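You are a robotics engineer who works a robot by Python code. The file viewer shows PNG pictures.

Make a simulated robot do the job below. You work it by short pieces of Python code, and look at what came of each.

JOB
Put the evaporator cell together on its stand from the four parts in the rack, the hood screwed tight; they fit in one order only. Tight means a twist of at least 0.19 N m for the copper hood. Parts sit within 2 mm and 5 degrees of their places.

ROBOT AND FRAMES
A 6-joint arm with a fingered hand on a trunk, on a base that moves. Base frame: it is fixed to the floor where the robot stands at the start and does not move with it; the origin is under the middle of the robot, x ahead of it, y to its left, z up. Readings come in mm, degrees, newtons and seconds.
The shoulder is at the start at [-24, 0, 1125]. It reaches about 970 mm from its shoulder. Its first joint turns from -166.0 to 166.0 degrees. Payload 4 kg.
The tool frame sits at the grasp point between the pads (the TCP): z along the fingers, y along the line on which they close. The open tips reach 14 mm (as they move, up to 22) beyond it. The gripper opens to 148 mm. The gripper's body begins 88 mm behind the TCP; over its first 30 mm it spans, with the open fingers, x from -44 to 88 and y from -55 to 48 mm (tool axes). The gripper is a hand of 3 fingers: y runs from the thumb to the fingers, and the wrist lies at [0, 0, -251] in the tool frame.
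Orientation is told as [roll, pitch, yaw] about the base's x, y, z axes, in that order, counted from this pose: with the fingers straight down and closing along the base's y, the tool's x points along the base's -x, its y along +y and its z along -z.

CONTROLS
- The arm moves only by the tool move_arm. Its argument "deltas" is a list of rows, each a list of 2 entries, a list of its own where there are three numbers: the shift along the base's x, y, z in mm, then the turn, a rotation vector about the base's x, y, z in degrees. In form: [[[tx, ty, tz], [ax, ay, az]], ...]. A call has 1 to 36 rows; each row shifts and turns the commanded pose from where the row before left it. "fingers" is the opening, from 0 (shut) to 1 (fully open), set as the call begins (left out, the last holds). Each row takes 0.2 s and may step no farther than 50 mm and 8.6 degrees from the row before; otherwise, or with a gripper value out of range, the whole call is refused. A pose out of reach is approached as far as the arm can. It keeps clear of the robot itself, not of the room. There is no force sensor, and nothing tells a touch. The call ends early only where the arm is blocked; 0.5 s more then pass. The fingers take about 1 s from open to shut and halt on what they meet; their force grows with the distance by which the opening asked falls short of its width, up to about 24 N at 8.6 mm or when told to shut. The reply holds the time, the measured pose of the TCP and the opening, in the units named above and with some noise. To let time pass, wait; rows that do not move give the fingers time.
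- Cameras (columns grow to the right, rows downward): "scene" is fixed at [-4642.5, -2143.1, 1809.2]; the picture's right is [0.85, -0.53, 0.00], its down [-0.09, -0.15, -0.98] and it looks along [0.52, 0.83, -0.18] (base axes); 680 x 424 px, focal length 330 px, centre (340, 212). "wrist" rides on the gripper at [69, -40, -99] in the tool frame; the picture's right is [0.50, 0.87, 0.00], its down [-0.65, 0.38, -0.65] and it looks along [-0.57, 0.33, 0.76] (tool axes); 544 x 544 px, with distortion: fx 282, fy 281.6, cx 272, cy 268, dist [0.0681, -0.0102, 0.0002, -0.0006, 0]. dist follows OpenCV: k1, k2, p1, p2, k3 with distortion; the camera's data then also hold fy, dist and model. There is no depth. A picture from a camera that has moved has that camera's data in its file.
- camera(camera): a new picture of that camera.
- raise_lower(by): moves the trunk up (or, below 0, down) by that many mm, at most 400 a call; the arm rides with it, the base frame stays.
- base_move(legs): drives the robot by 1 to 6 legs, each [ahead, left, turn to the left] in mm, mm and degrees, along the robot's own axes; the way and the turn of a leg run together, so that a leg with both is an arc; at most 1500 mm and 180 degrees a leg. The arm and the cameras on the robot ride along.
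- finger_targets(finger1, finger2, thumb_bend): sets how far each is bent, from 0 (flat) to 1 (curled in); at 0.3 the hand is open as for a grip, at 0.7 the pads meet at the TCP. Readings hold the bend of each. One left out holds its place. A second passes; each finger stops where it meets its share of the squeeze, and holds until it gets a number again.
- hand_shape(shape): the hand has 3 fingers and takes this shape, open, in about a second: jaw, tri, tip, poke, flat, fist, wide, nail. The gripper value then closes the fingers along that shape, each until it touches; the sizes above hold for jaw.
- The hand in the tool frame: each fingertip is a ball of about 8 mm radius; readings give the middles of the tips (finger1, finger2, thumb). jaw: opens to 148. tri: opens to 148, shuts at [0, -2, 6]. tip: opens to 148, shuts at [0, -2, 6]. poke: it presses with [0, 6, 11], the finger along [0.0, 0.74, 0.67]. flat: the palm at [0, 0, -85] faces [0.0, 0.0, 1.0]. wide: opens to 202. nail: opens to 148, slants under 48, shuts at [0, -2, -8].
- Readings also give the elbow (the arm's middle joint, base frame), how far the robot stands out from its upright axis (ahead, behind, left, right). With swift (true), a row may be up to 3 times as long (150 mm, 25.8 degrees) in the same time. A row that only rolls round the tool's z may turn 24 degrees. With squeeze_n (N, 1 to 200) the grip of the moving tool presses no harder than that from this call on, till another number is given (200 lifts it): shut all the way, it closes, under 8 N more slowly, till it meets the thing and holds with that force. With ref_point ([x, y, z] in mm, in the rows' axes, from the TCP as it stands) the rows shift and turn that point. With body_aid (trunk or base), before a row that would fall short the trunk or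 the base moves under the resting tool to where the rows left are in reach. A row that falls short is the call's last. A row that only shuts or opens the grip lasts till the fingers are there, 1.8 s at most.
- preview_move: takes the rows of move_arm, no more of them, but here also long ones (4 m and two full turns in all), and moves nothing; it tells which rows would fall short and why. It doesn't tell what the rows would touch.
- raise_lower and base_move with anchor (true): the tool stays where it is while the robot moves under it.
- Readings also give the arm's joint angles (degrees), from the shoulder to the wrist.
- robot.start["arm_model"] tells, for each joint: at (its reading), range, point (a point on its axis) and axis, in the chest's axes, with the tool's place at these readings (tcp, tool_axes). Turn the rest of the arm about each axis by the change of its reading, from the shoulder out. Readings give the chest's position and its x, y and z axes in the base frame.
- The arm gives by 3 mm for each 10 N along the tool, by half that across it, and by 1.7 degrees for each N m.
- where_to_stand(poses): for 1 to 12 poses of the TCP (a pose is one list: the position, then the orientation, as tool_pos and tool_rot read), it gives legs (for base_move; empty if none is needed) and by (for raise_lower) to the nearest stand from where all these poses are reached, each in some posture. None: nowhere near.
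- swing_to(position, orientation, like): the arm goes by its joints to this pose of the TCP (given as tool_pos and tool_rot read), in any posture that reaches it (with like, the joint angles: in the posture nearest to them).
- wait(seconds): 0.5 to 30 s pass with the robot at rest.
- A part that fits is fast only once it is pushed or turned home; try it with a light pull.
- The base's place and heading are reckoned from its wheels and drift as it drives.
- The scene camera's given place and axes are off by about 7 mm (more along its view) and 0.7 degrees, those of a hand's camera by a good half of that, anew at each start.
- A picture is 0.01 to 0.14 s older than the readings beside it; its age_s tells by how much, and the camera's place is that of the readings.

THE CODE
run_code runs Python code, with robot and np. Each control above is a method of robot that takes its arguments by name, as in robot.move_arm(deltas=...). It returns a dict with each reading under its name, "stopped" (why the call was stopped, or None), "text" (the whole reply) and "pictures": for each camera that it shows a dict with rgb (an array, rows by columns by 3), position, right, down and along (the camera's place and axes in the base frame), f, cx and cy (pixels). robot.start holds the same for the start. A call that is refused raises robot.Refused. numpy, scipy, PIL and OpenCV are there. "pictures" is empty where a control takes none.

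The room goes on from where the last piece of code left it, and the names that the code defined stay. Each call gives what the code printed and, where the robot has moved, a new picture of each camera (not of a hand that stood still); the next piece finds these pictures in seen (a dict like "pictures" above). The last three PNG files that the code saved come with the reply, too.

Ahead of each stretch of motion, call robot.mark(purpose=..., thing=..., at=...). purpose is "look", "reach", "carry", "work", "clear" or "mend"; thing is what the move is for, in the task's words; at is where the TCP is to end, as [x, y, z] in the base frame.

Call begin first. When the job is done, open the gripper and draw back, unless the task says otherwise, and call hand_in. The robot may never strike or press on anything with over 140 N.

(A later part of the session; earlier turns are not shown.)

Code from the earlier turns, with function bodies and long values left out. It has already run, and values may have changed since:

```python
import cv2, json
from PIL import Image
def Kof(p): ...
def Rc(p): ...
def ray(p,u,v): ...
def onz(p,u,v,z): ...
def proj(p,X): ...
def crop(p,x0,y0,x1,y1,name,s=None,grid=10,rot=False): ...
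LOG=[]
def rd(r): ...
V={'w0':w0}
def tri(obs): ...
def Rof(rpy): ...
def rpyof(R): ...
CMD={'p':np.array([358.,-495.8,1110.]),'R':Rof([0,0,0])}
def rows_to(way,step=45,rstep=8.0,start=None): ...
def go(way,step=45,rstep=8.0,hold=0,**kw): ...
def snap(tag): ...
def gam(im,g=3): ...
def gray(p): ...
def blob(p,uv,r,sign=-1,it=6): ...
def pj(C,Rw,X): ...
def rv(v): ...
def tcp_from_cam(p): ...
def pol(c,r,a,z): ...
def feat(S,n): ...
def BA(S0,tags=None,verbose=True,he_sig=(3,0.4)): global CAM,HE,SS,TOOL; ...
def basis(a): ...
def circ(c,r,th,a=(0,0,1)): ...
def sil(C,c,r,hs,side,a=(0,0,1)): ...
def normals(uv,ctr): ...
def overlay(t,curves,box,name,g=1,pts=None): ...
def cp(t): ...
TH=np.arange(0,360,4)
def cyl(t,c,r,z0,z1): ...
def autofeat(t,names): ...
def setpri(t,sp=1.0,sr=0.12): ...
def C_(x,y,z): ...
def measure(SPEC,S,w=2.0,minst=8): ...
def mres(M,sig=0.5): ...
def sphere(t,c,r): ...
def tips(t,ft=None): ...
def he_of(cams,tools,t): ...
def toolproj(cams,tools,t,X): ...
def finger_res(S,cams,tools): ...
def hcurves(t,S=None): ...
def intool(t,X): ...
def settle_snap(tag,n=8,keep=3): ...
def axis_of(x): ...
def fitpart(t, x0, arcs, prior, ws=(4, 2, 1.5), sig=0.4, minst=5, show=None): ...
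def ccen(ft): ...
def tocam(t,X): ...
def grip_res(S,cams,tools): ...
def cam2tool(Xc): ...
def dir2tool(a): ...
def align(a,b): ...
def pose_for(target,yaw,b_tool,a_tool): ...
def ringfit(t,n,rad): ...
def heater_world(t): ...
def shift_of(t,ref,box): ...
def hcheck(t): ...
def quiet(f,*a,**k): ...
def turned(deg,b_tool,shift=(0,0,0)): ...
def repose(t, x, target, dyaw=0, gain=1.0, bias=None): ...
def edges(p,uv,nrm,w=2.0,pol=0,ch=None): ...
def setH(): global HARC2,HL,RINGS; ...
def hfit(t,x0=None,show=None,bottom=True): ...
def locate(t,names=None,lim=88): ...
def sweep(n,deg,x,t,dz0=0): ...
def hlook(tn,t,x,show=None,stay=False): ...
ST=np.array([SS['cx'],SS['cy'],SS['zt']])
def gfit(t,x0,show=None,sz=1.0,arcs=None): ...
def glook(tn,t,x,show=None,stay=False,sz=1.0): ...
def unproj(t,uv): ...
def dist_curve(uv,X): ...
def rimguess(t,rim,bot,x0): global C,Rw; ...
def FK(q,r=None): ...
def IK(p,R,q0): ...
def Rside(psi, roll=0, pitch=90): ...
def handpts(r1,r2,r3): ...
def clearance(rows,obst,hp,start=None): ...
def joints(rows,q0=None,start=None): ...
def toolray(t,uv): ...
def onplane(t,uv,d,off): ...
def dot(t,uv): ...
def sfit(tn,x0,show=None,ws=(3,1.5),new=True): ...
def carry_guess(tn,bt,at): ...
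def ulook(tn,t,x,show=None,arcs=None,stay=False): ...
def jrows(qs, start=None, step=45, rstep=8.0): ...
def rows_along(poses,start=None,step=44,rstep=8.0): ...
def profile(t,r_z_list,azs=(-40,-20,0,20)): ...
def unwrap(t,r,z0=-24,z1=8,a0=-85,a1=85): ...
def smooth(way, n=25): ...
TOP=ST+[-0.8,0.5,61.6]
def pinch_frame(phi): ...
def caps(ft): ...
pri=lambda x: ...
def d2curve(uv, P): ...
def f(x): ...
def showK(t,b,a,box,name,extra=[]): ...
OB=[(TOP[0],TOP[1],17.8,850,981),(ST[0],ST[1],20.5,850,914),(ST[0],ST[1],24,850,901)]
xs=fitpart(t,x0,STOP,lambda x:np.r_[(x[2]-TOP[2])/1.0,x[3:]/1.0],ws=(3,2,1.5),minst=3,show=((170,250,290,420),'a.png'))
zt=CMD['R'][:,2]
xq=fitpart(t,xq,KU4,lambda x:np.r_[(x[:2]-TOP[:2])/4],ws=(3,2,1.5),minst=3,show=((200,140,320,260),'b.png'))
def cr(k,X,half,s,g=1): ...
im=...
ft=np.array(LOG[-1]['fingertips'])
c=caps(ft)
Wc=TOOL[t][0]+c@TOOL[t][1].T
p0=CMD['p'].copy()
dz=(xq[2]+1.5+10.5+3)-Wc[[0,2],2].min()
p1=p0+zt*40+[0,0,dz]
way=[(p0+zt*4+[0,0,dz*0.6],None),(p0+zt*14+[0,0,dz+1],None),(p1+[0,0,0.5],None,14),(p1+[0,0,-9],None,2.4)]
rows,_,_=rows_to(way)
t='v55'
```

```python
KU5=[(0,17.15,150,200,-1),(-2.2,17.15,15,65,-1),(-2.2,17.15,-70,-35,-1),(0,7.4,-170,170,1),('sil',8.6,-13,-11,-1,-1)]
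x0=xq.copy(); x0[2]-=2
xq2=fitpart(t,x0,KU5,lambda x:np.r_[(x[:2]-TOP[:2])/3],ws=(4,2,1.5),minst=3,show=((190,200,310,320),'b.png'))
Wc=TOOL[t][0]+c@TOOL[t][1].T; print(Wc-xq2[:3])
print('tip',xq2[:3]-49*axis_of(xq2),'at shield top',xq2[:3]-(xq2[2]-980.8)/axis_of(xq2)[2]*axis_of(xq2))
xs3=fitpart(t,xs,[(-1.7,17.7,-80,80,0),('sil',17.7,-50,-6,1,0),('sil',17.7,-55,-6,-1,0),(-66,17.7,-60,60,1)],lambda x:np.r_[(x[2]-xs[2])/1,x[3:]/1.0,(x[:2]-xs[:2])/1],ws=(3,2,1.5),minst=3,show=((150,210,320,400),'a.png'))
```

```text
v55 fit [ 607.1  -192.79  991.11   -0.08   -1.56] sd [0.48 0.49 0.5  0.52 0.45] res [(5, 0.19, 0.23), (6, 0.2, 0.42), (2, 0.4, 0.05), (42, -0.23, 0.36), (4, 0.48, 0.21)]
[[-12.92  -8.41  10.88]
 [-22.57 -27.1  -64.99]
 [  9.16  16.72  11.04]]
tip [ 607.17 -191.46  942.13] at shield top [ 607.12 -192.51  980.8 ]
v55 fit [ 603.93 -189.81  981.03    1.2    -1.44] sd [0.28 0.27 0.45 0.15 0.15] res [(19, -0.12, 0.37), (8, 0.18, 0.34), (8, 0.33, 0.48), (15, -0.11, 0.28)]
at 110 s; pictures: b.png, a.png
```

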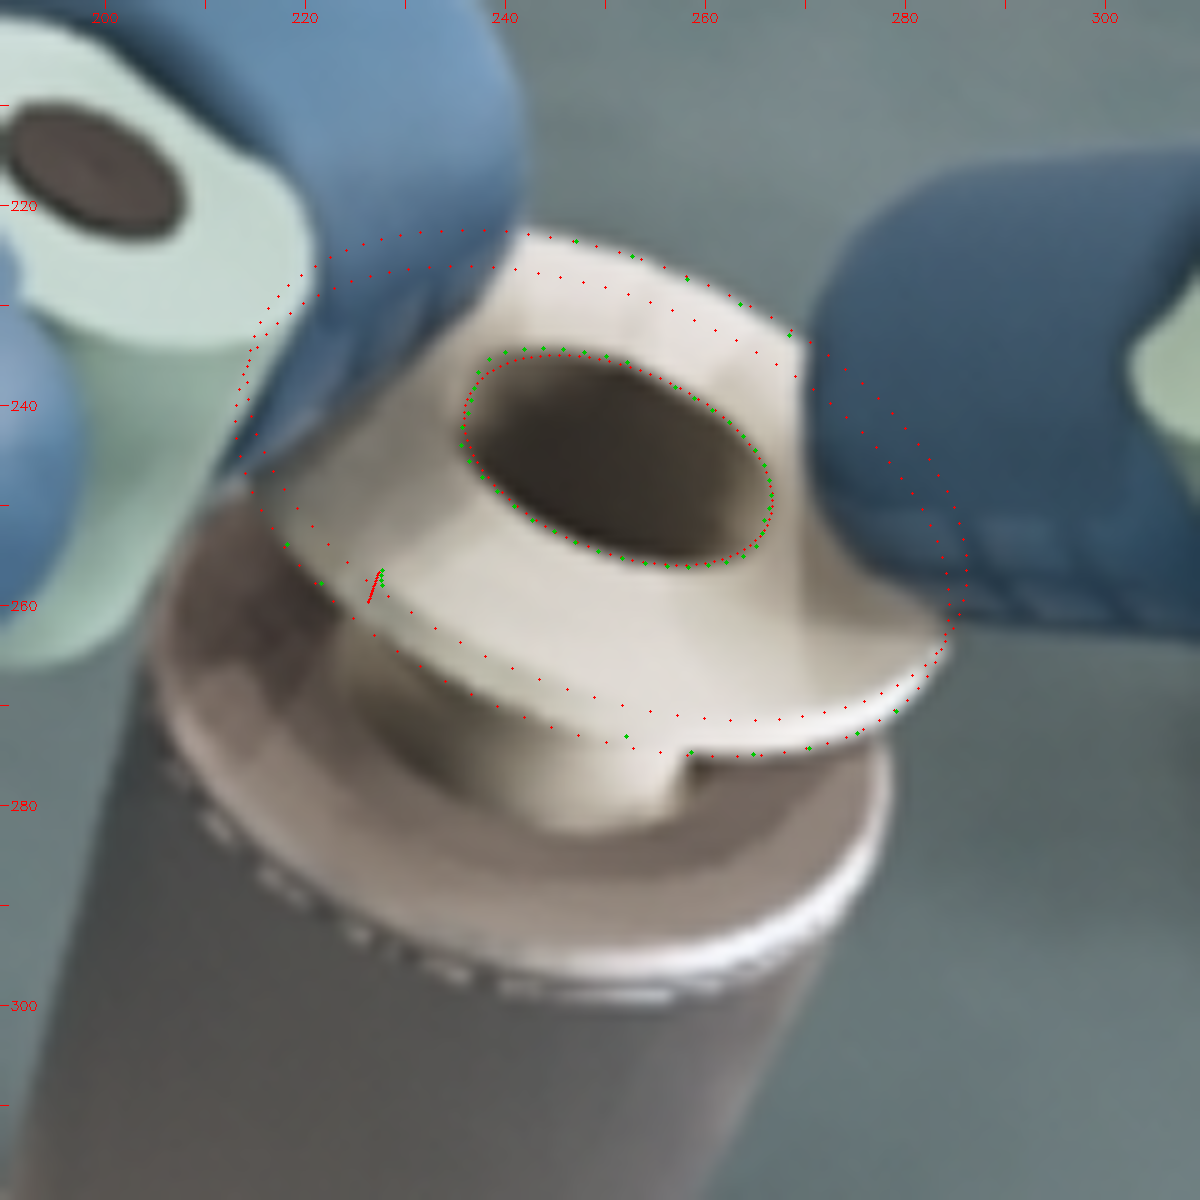

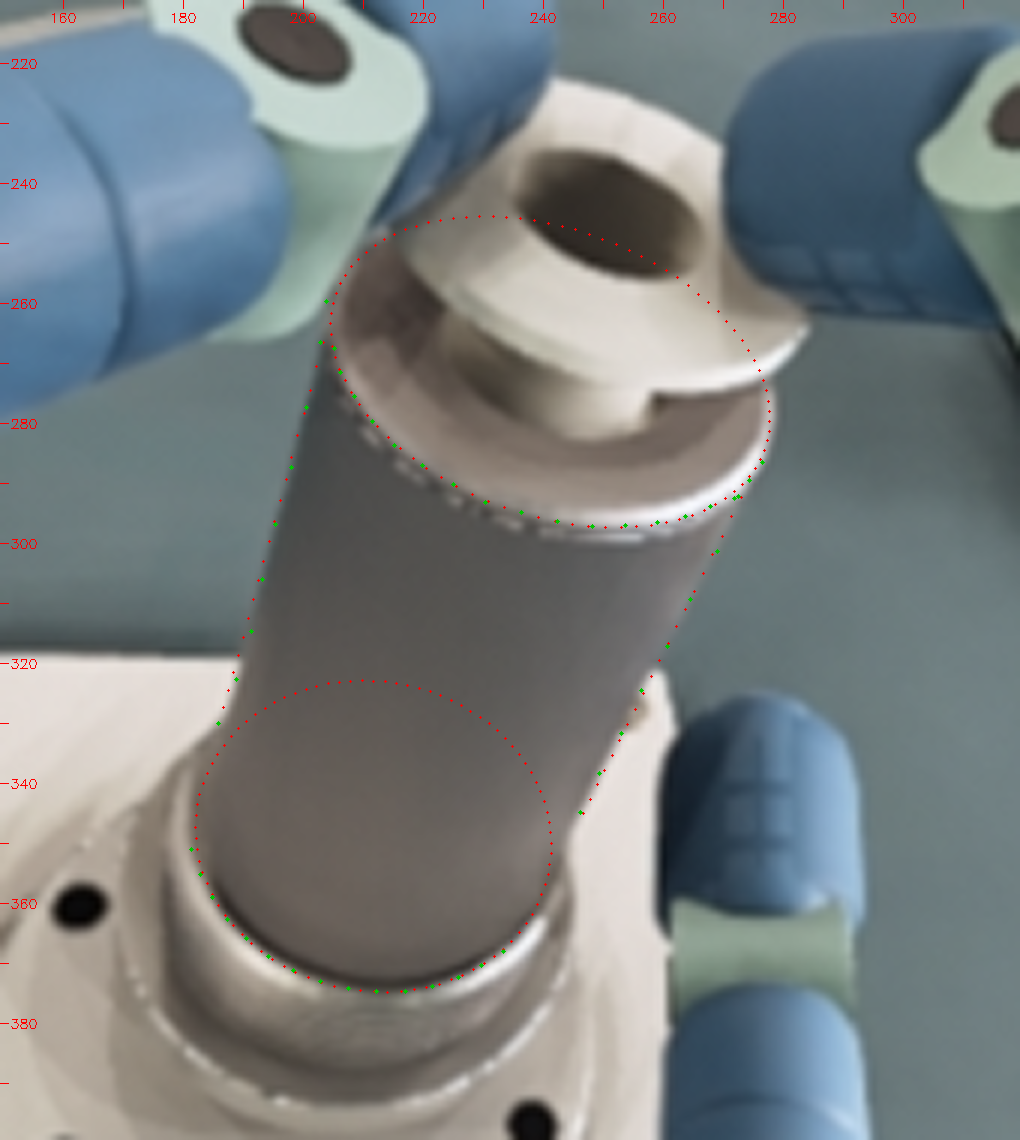

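```python
p0=CMD['p'].copy()
robot.mark(purpose='work',thing='crucible',at=(p0+[0,0,-11]).round(1).tolist())
r=go([(p0+[0,0,-5],None,1.7)])
p=settle_snap('v56'); t='v56'; locate(t)
KU5=[(0,16.7,150,200,-1),(-2.2,16.7,15,65,-1),(-2.2,16.7,-65,-35,-1),(0,7.25,-170,170,1)]
x0=np.r_[604.4,-190.2,989,0,-1]
xq2=fitpart(t,x0,KU5,lambda x:np.r_[(x[:2]-x0[:2])/1],ws=(5,3,2,1.5),minst=3,show=((190,200,310,320),'b.png'))
Wc=TOOL[t][0]+c@TOOL[t][1].T; print(Wc-xq2[:3])
```

```text
{'stopped': None, 'time': 110.9, 'tool_pos': [594.2, -197.5, 991.3], 'tool_rot': [-90.4, 78.8, 54.7], 'grip_width': 14.2, 'bend': [0.72, 0.36, 0.6], 'fingertips': [[4.1, 1.4, 3.0], [-62.0, 36.5, 5.7], [0.0, -27.5, 6.7]], 'joint angles': [-13.0, 42.2, 0.0, 134.6, -132.1, 94.2, -76.9], 'robot x, y, heading': [100.1, -129.4, -0.3]}
  cmd [ 595.37 -197.64  993.2 ] [-90.  79.  55.] err [-1.17  0.14 -1.9 ]
  cam [ 527.5 -119.1 1066.6] tcp from cam [ 593.63 -197.26  991.24]
v56 used ['h1', 'h2', 'h6x'] rms 0.02 tool-cmd [-1.05  0.97 -2.16] rot [ 0.08 -0.12  0.08]
v56 fit [ 604.39 -189.69  988.16   -1.74   -0.52] sd [0.36 0.36 0.38 0.47 0.53] res [(5, 0.19, 0.1), (6, 0.24, 0.21), (4, 0.07, 0.17), (42, -0.18, 0.34)]
[[-11.03 -10.96   8.52]
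 [-20.68 -29.63 -67.37]
 [ 11.04  14.18   8.68]]
at 111 s; pictures: scene, wrist, b.png
```

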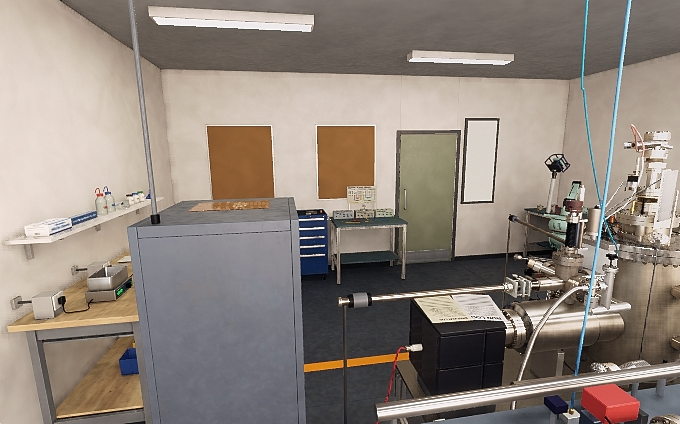

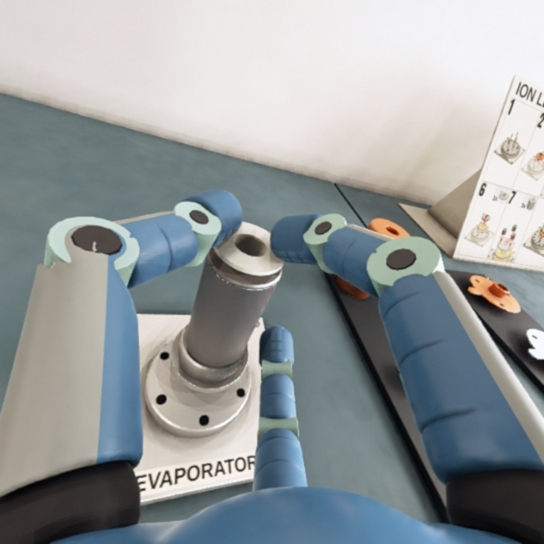

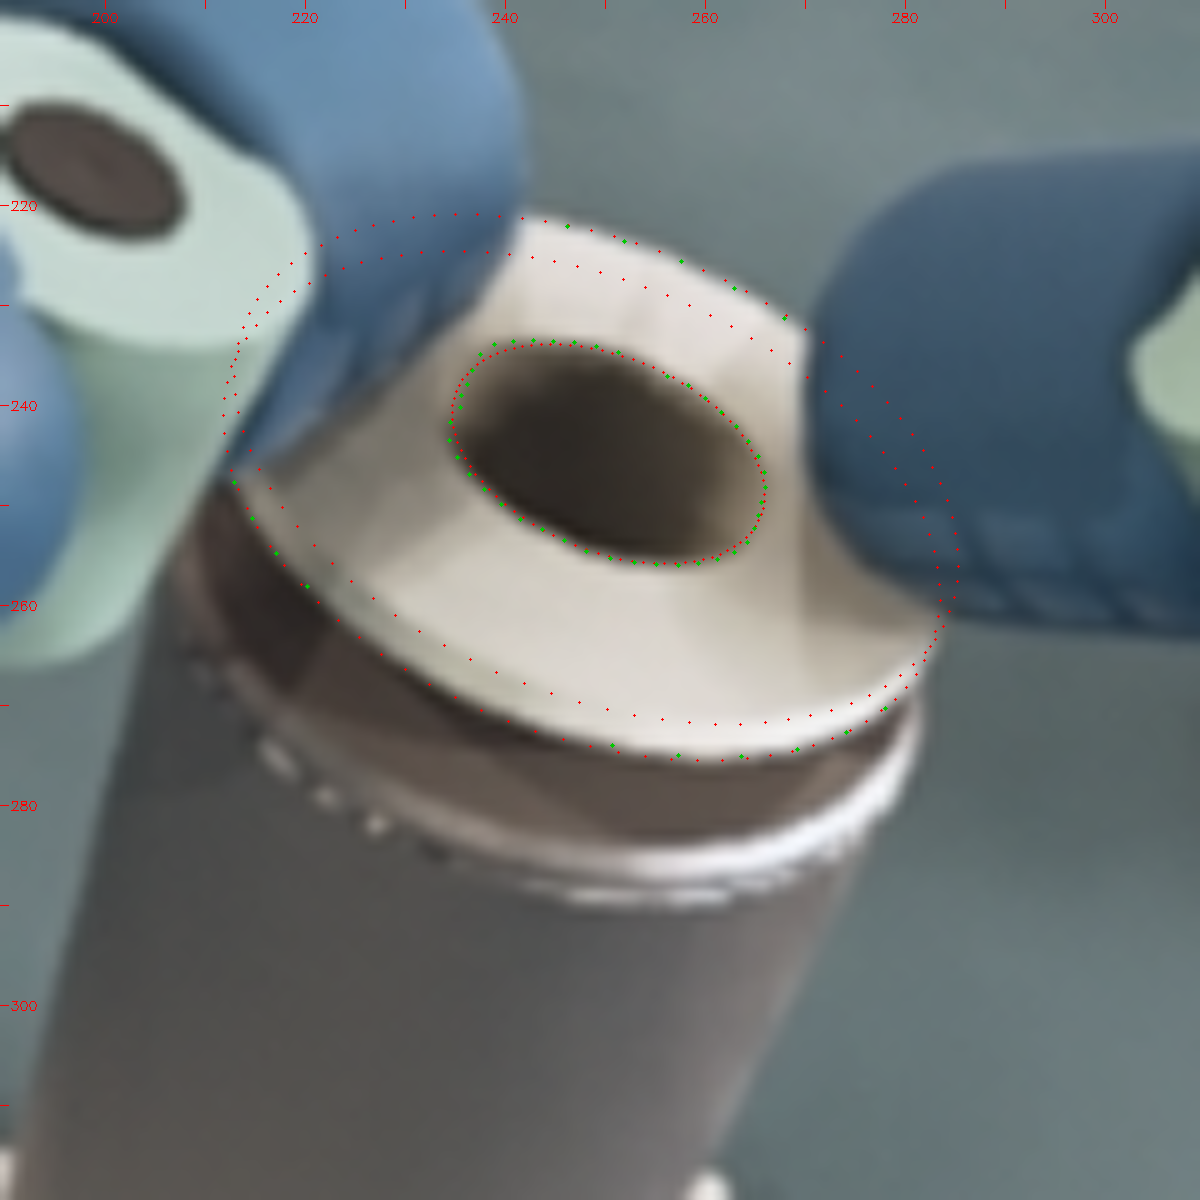

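```python
p0=CMD['p'].copy()
r=go([(p0+[0,0,-6.6],None,1.7)])
p=settle_snap('v57'); t='v57'; locate(t)
x0=np.r_[604.4,-189.8,983,0,0]
xq2=fitpart(t,x0,KU5,lambda x:np.r_[(x[:2]-x0[:2])/1],ws=(5,3,2,1.5),minst=3,show=((190,200,310,320),'b.png'))
Wc=TOOL[t][0]+caps(r['fingertips'])@TOOL[t][1].T; print(Wc-xq2[:3])
```

```text
{'stopped': None, 'time': 112.2, 'tool_pos': [596.0, -196.2, 984.9], 'tool_rot': [-90.5, 78.8, 54.6], 'grip_width': 14.0, 'bend': [0.72, 0.36, 0.6], 'fingertips': [[4.2, 1.9, 3.7], [-62.0, 36.5, 5.7], [0.0, -27.5, 6.7]], 'joint angles': [-12.9, 43.4, 0.0, 134.0, -132.1, 94.6, -76.4], 'robot x, y, heading': [100.1, -129.4, -0.3]}
  cmd [ 595.37 -197.64  986.6 ] [-90.  79.  55.] err [ 0.63  1.44 -1.7 ]
  cam [ 527.5 -120.1 1058.5] tcp from cam [ 593.63 -198.26  983.14]
v57 used ['h1', 'h2', 'h6x'] rms 0.04 tool-cmd [-0.57  0.47 -2.28] rot [ 0.08 -0.13  0.08]
v57 fit [ 603.83 -189.    982.95   -2.     -0.35] sd [0.51 0.5  0.52 0.58 0.67] res [(5, 0.4, 0.09), (5, -0.49, 1.25), (5, -0.09, 0.67), (42, -0.11, 0.37)]
[[ -9.7  -12.97   7.02]
 [-19.62 -30.82 -68.87]
 [ 12.08  12.99   7.18]]
at 112 s; pictures: scene, wrist, b.png
```

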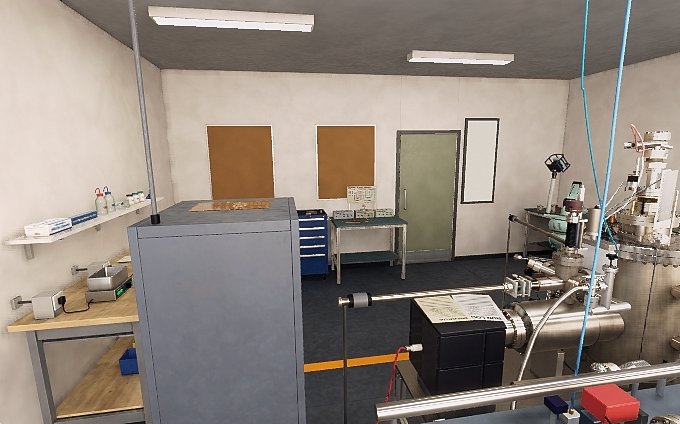

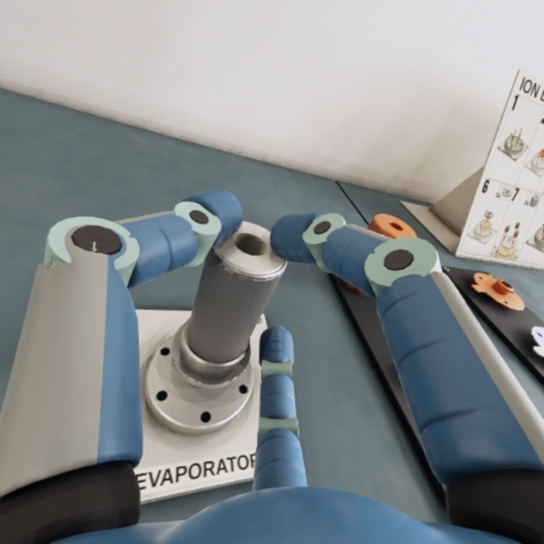

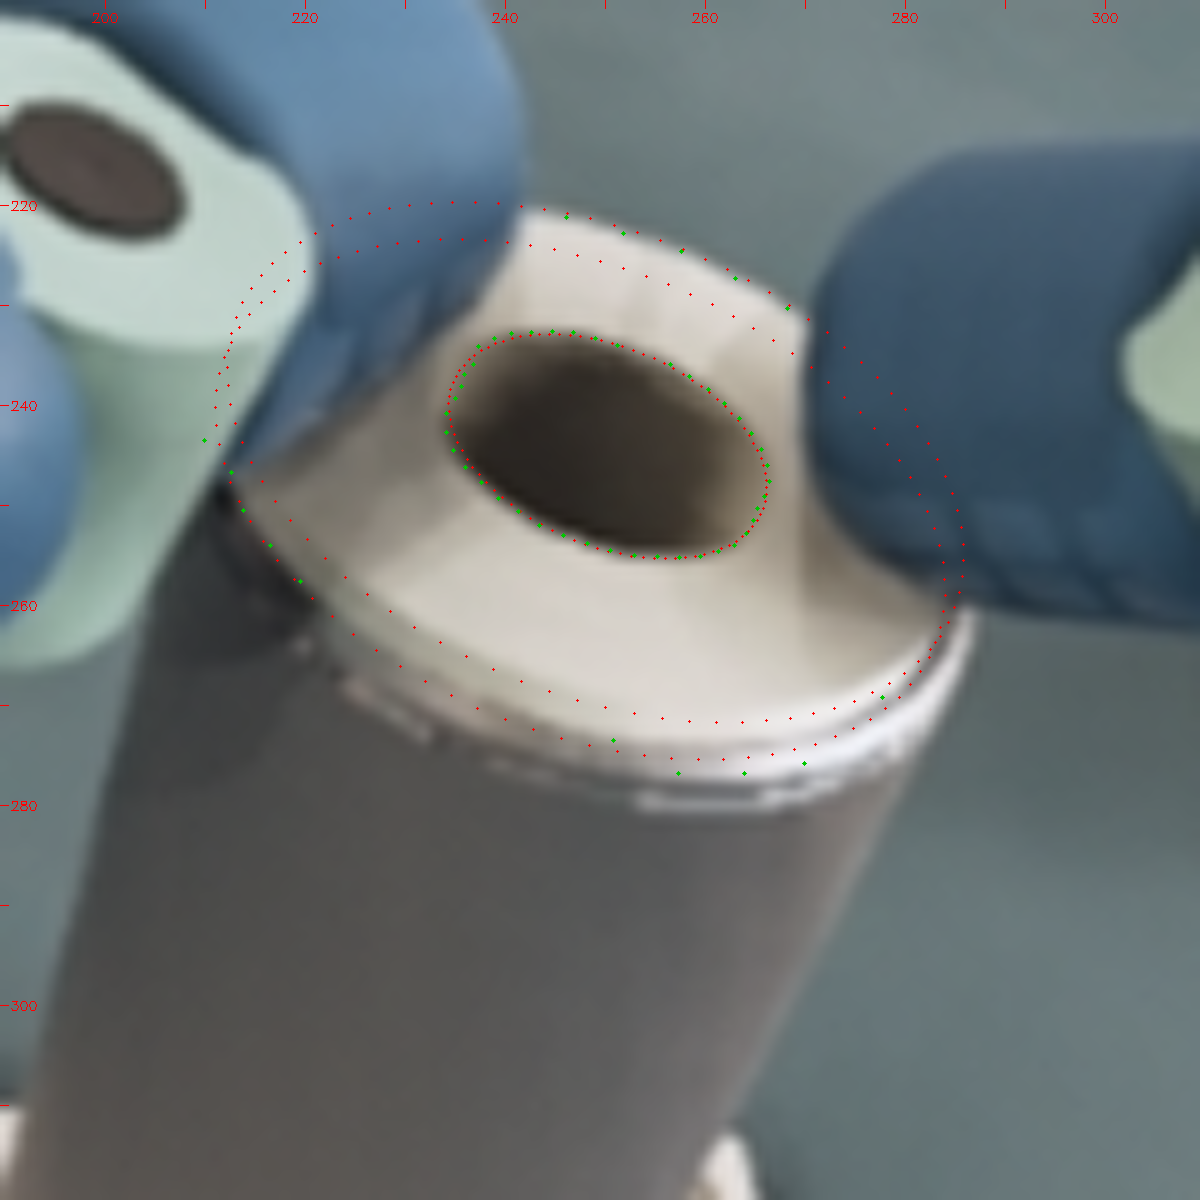

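```python
p0=CMD['p'].copy()
robot.mark(purpose='clear',thing='crucible',at=(p0-zt*50+[0,0,22]).round(1).tolist())
r=go([(p0+[0,0,7],None),(p0-zt*20+[0,0,14],None),(p0-zt*50+[0,0,22],None)])
p=settle_snap('v58'); t='v58'; locate(t)
KU6=[(0,16.7,110,260,-1),(0,7.25,-80,80,1)]
x0=np.r_[604.2,-189.6,983,0,0]
xq2=fitpart(t,x0,KU6,lambda x:np.r_[(x[:2]-x0[:2])/1],ws=(3,2,1.5),minst=3,show=((180,170,320,340),'b.png'))
```

```text
{'stopped': None, 'time': 113.3, 'tool_pos': [552.6, -168.8, 1007.4], 'tool_rot': [-89.9, 78.8, 55.3], 'grip_width': 14.6, 'bend': [0.72, 0.36, 0.6], 'fingertips': [[3.6, 1.6, 2.9], [-62.0, 36.5, 5.7], [0.0, -27.5, 6.7]], 'joint angles': [-20.1, 39.4, 0.0, 141.1, -124.8, 96.5, -74.1], 'robot x, y, heading': [100.1, -129.4, -0.3]}
  cmd [ 554.41 -168.96 1008.6 ] [-90.  79.  55.] err [-1.81  0.16 -1.2 ]
  cam [ 484.8  -92.2 1081.8] tcp from cam [ 550.93 -170.36 1006.44]
v58 used ['s3', 's4', 'h1', 'h2', 'h6x'] rms 0.05 tool-cmd [-3.1   0.96 -1.83] rot [ 0.12 -0.04  0.12]
v58 fit [ 604.23 -189.38  982.42   -1.04    0.42] sd [0.74 0.7  0.64 0.75 0.79] res [(11, -0.05, 0.27), (12, -0.02, 0.14)]
at 113 s; pictures: scene, wrist, b.png
```

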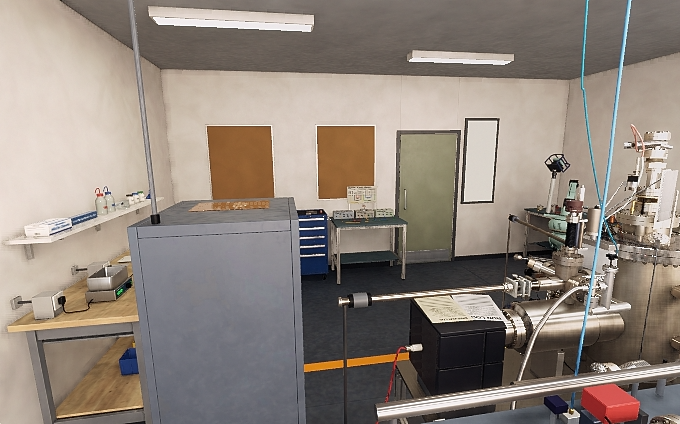

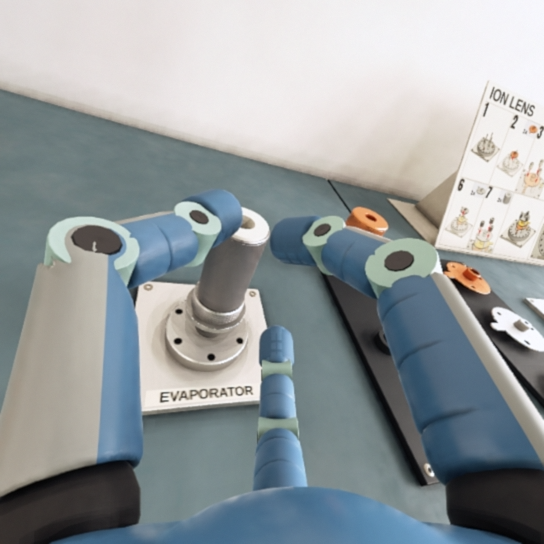

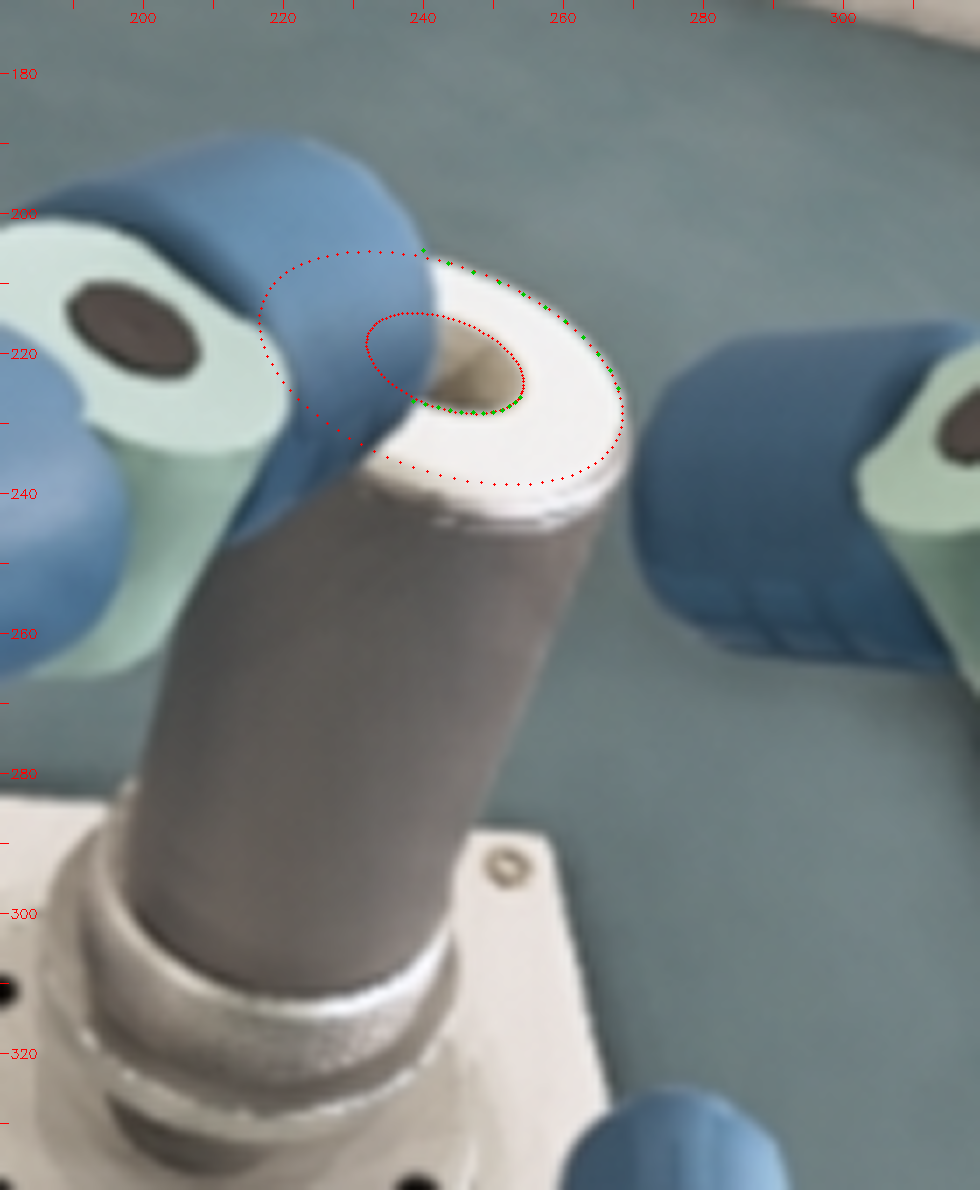

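```python
HD=np.array([638.5,-413.6,942.5])
OB=[(ST[0],ST[1],18,850,984),(ST[0],ST[1],24,850,914),(HD[0],HD[1],24,850,943)]
p0=CMD['p'].copy()
P=HD+[0,0,32]
W=[(p0,(-35,191,90)),([548,-200,1030],(-38,205,70)),([560,-262,1030],(-40,232,44)),([600,-350,1014],(-38,262,18)),([630,-402,995],(-35,280,3)),(P,(-35,285,0))]
rows,pe,Re=rows_along(smooth(W),rstep=8.4)
print(len(rows),rpyof(Re))
print(clearance(rows,OB,handpts(42,42,42)).round(0).T); print(clearance(rows[:6],OB,handpts(5,72,27)).round(0).T)
Q=joints(rows); print(Q[::2].round(0),Q[-1])
print(robot.preview_move(deltas=rows)['text'])
```

```text
17 [ 0.  0. 40.]
[[ 31.  35.  39.  39.  38.  39.  40.  42.  44.  48.  53.  61.  74.  91. 111. 135. 144.]
 [ 58.  65.  74.  75.  76.  78.  81.  84.  86.  90.  96. 104. 115. 128. 143. 159. 163.]
 [212. 209. 202. 190. 178. 166. 156. 147. 132. 117. 103.  89.  75.  61.  50.  35.  24.]
 [ 85.  97. 110. 115. 120. 123. 126. 129. 130. 131. 132. 133. 133. 130. 125. 116. 102.]]
[[ 36.  41.  47.  48.  46.  43.]
 [ 41.  49.  58.  59.  60.  61.]
 [209. 211. 210. 200. 188. 177.]
 [ 65.  74.  85.  90.  95.  99.]]
[[ -19.   32.   -0.  143. -125.   87.  -74.]
 [ -15.   19.    0.  144. -124.   66.  -76.]
 [  -8.   12.    0.  141. -122.   49.  -75.]
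 [  -1.    8.   -0.  136. -113.   33.  -79.]
 [   7.    8.    0.  128.  -86.   19. -101.]
 [  15.   12.    0.  117.  -32.   19. -148.]
 [  21.   19.    0.  104.   -6.   32. -167.]
 [  25.   30.    0.   85.    2.   50. -166.]
 [  28.   42.    0.   68.    4.   64. -159.]] [  27.54   41.58    0.     68.09    3.91   63.63 -159.06]
every row is in reach
fingertips at the last pose, as now bent (base frame): [[635.0, -414.0, 970.0], [663.0, -346.0, 967.0], [656.0, -434.0, 967.0]]
at 113 s; pictures: scene, wrist
```

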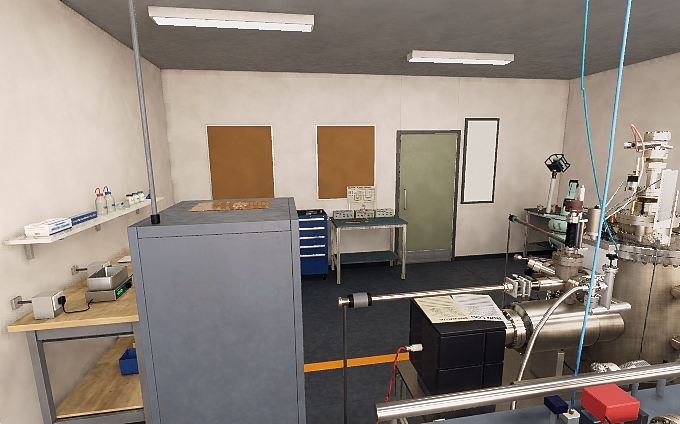

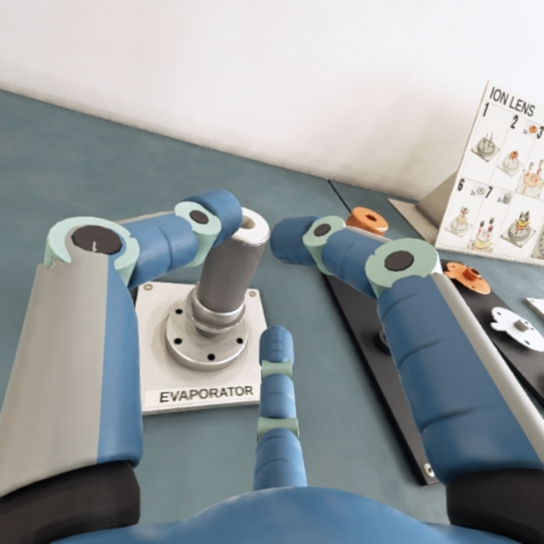

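```python
for nm,uv,z in [('sign foot',(436,248),850),('sign foot r',(543,264),850),('strut',(388,200),850),('orange disc',(466,277),862),('white',(517,328),862)]:
    try: print(nm,onz('v58',uv,z))
    except Exception as e: print(e)
```

```text
onz() missing 1 required positional argument: 'z'
onz() missing 1 required positional argument: 'z'
onz() missing 1 required positional argument: 'z'
onz() missing 1 required positional argument: 'z'
onz() missing 1 required positional argument: 'z'
at 113 s; pictures: none, as the robot has not moved
```

```python
for nm,uv,z in [('sign foot',(436,248),850),('sign foot r',(543,264),850),('strut',(388,200),850),('orange disc',(466,277),862),('white',(517,328),862),('hood top',(368,217),942.5)]:
    print(nm,onz(V['v58'],*uv,z))
W=[(p0,(-35,191,90)),([548,-200,1030],(-38,206,70)),([560,-262,1030],(-40,236,44)),([600,-350,1014],(-38,272,18)),([630,-402,995],(-35,286,3)),(P,(-35,287,0))]
rows,pe,Re=rows_along(smooth(W),rstep=8.4)
print(len(rows),rpyof(Re))
print(clearance(rows,OB,handpts(42,42,42)).round(0).min(0))
Q=joints(rows); print(Q[:,-1].round(0),Q[:,3].max())
```

```text
sign foot [ 629.9  -732.54  850.  ]
sign foot r [  496.09 -1073.48   850.  ]
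strut [ 809.5  -797.28  850.  ]
orange disc [ 546.21 -673.39  862.  ]
white [ 446.27 -632.95  862.  ]
hood top [ 646.   -421.26  942.5 ]
18 [ 0.  0. 38.]
[31. 57. 24. 85.]
[ -74.  -74.  -75.  -74.  -73.  -73.  -76.  -83.  -93. -108. -128. -144. -153. -157. -159. -159. -157. -157.] 143.86676283540646
at 113 s; pictures: none, as the robot has not moved
```

```python
robot.mark(purpose='reach',thing='copper hood',at=[638.5,-413.6,915])
r=robot.move_arm(deltas=rows,fingers=0.46,squeeze_n=12); LOG.append(r); CMD['p'],CMD['R']=pe,Re; rd(r)
p=settle_snap('v59'); t='v59'
overlay(t,[circ(HD,23.6,TH),circ(HD,7.5,TH),circ(HD-[0,0,84.5],23.6,TH)],(170,120,390,340),'a.png')
```

```text
{'stopped': None, 'time': 117.3, 'tool_pos': [637.7, -412.9, 972.7], 'tool_rot': [0.2, 0.0, 38.0], 'grip_width': 67.4, 'bend': [0.51, 0.52, 0.52], 'fingertips': [[37.5, 20.7, 5.6], [-36.9, 20.2, 6.0], [0.4, -41.8, 5.5]], 'joint angles': [27.5, 41.5, 0.0, 68.7, 4.0, 63.3, -157.1], 'robot x, y, heading': [100.0, -129.3, -0.3]}
  cam [ 607.2 -486.4 1071.8] tcp from cam [ 636.95 -412.4   972.8 ]
at 117 s; pictures: scene, wrist, a.png
```

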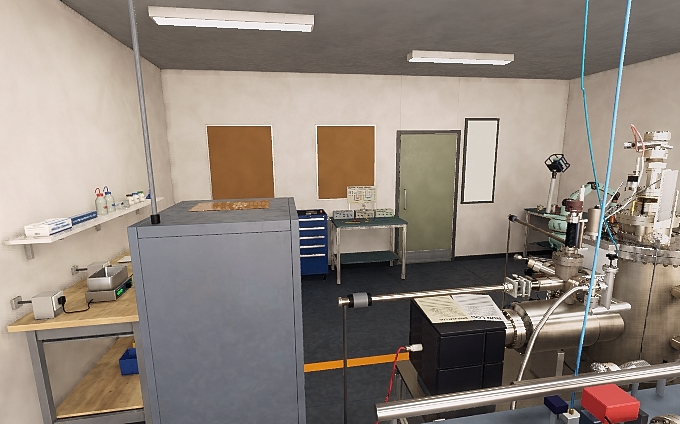

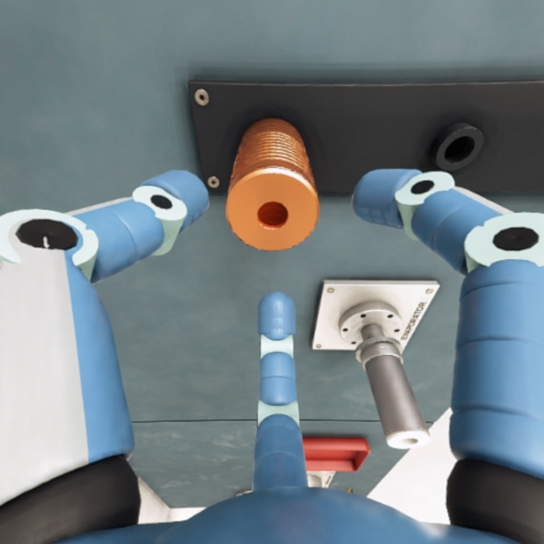

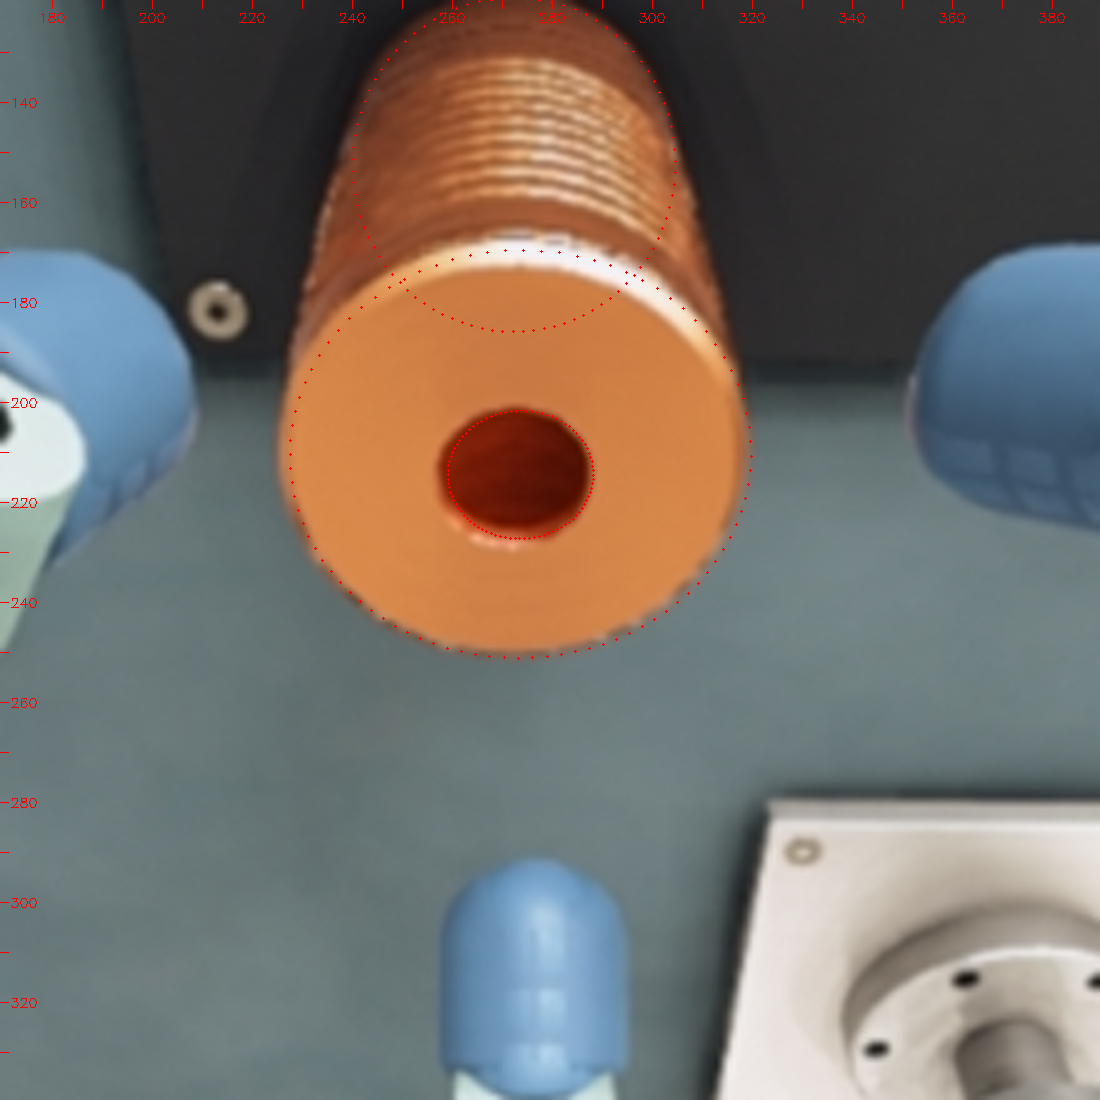

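```python
locate(t)
def hood_arcs(R=23.6,L=84.5,near=True):
    A=[(-0.8,R,100,260,-1),(0,7.3,-80,80,1),(-L,R,-65,65,-1),('sil',R,-12,-3,1,0),('sil',R,-12,-3,-1,0),('sil',R,-82,-62,1,0),('sil',R,-82,-62,-1,0)]
    return A
C,Rw=CAM[t]
for R_,L_ in [(23.3,84.5),(23.6,84.5),(23.9,84.5)]:
    xh=fitpart(t,np.r_[HD,0,0],hood_arcs(R_,L_),lambda x:np.r_[x[3:]/0.1],ws=(3,2,1.5),minst=3,show=((200,100,350,260),'a.png'))
Image.fromarray(cv2.resize(np.ascontiguousarray(V[t]['rgb'][270:470,290:490]),None,fx=6,fy=6,interpolation=cv2.INTER_CUBIC)).save('b.png')
```

```text
v59 used ['s1', 's3', 's4', 'h1', 'h3', 'h4'] rms 0.14 tool-cmd [-1.18  1.1  -1.26] rot [0.09 0.11 0.01]
v59 fit [ 638.21 -415.84  945.69   -0.     -0.3 ] sd [0.08 0.16 0.28 0.07 0.11] res [(18, 0.32, 0.53), (20, -0.0, 0.39), (16, 0.27, 0.23), (8, -0.49, 0.37), (8, 0.04, 0.58), (8, -0.6, 0.24), (8, -0.46, 0.1)]
v59 fit [ 638.5  -415.08  944.18    0.01   -0.24] sd [0.08 0.15 0.26 0.06 0.1 ] res [(18, 0.26, 0.53), (20, -0.07, 0.41), (16, 0.24, 0.21), (8, -0.42, 0.39), (8, 0.15, 0.58), (8, -0.49, 0.25), (8, -0.38, 0.11)]
v59 fit [ 638.78 -414.32  942.68    0.02   -0.17] sd [0.08 0.14 0.25 0.06 0.09] res [(18, 0.2, 0.54), (20, -0.14, 0.43), (16, 0.2, 0.2), (8, -0.35, 0.4), (8, 0.24, 0.56), (8, -0.39, 0.26), (8, -0.3, 0.11)]
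at 117 s; pictures: a.png, b.png
```

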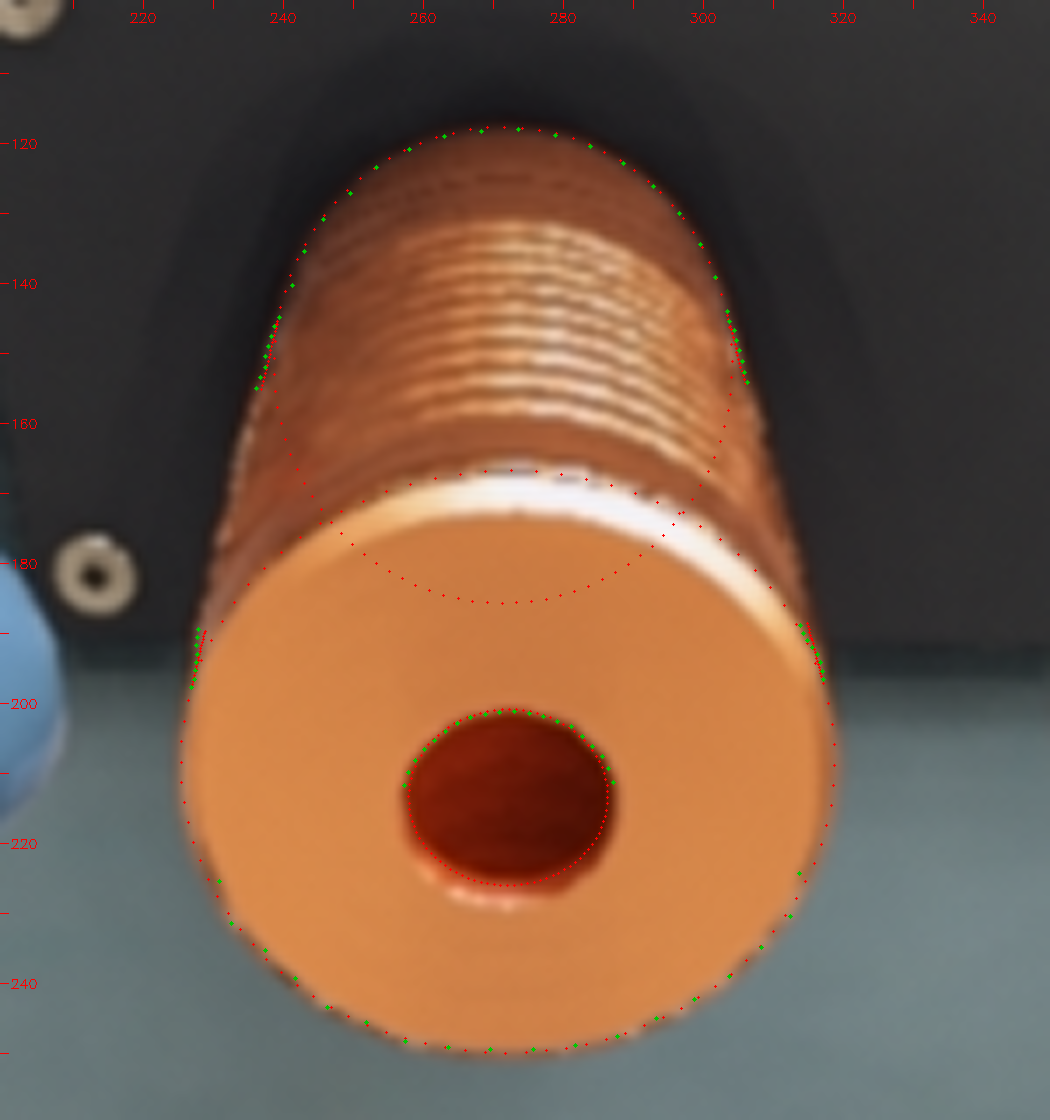

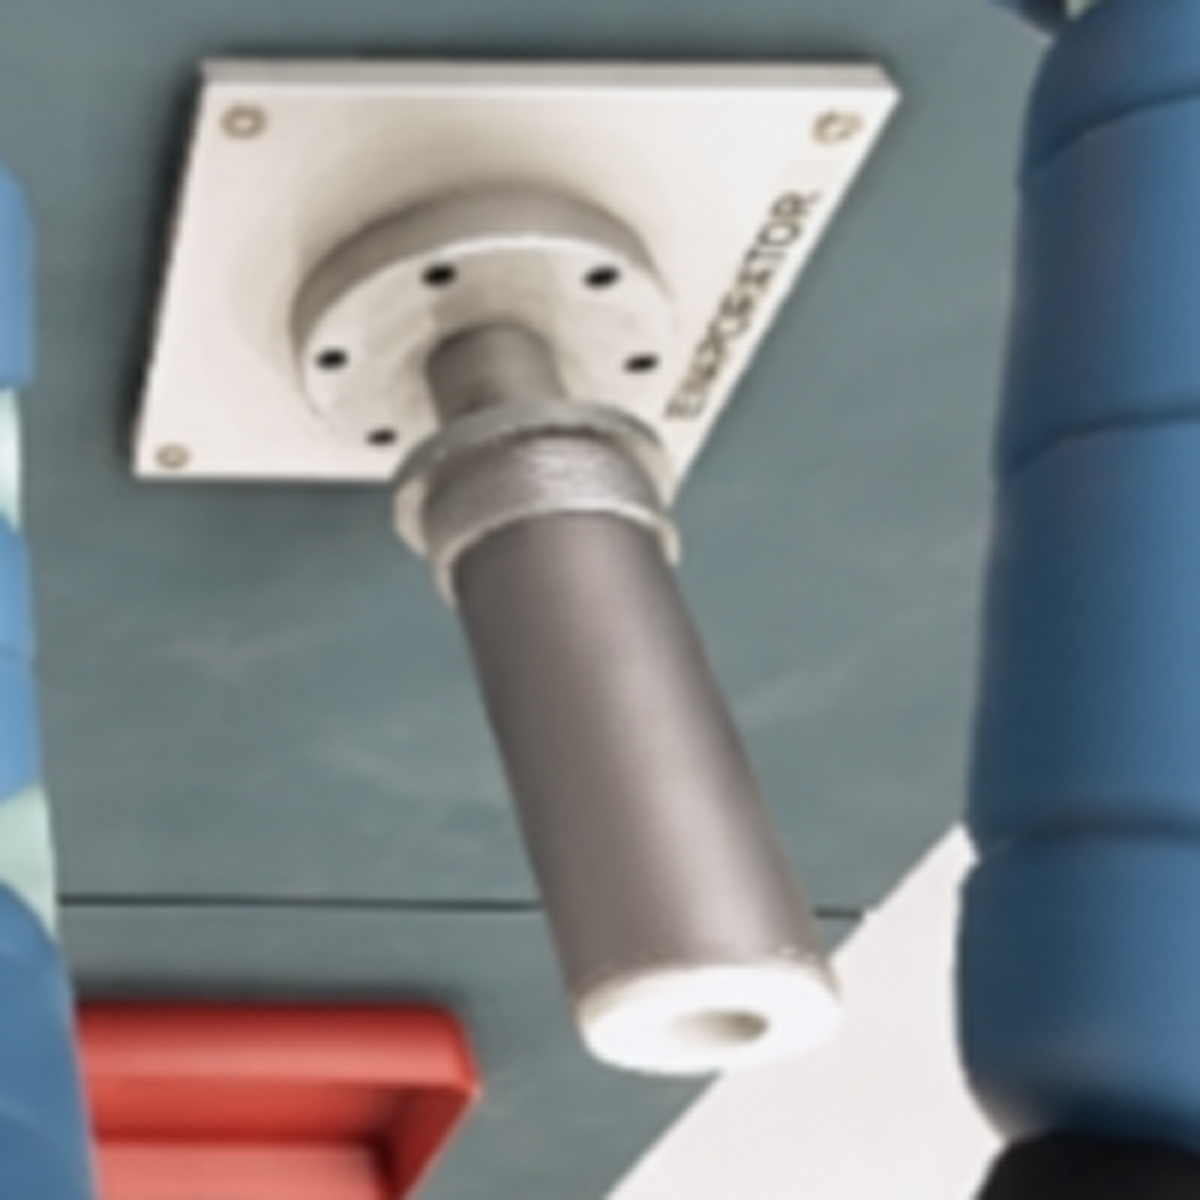

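```python
HD=np.array([638.85,-414.1,942.4]); RH=23.95
bias=TOOL[t][0]-V[t]['cmd'][0]
pg=HD-[0,0,24]-CMD['R']@[0,0.5,0]-bias*[0.7,0.7,1]
robot.mark(purpose='reach',thing='copper hood',at=pg.round(1).tolist())
r=go([(pg+[0,0,32],None),(pg+[0,0,8],None),(pg,None)])
p=settle_snap('v60'); t='v60'
xh=fitpart(t,np.r_[HD,0,0],hood_arcs(RH,84.5),lambda x:np.r_[x[3:]/0.3],ws=(4,2,1.5),minst=3,show=((160,130,390,400),'a.png'))
print(intool(t,xh[:3]),intool(t,xh[:3]-30*axis_of(xh)))
```

```text
{'stopped': None, 'time': 118.2, 'tool_pos': [640.4, -414.7, 919.6], 'tool_rot': [0.1, 0.0, 38.1], 'grip_width': 67.4, 'bend': [0.51, 0.52, 0.52], 'fingertips': [[37.5, 20.7, 5.6], [-36.9, 20.2, 6.0], [0.4, -41.8, 5.5]], 'joint angles': [27.4, 45.9, 0.0, 69.7, 4.2, 57.7, -157.5], 'robot x, y, heading': [100.1, -129.4, -0.3]}
  cmd [ 639.98 -415.27  919.66] [ 0.  0. 38.] err [ 0.42  0.57 -0.06]
  cam [ 609.5 -489.3 1016. ] tcp from cam [ 639.25 -415.3   917.  ]
v60 fit [ 638.56 -413.3   943.65   -0.09   -0.32] sd [0.07 0.13 0.12 0.06 0.08] res [(18, -0.02, 0.36), (20, -0.3, 0.48), (15, 0.05, 0.14), (7, 0.19, 0.62), (7, 0.14, 0.64), (8, -0.14, 0.2), (8, -0.04, 0.23)]
[ -0.06   2.11 -25.2 ] [-0.21  2.18  4.79]
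at 118 s; pictures: scene, wrist, a.png
```

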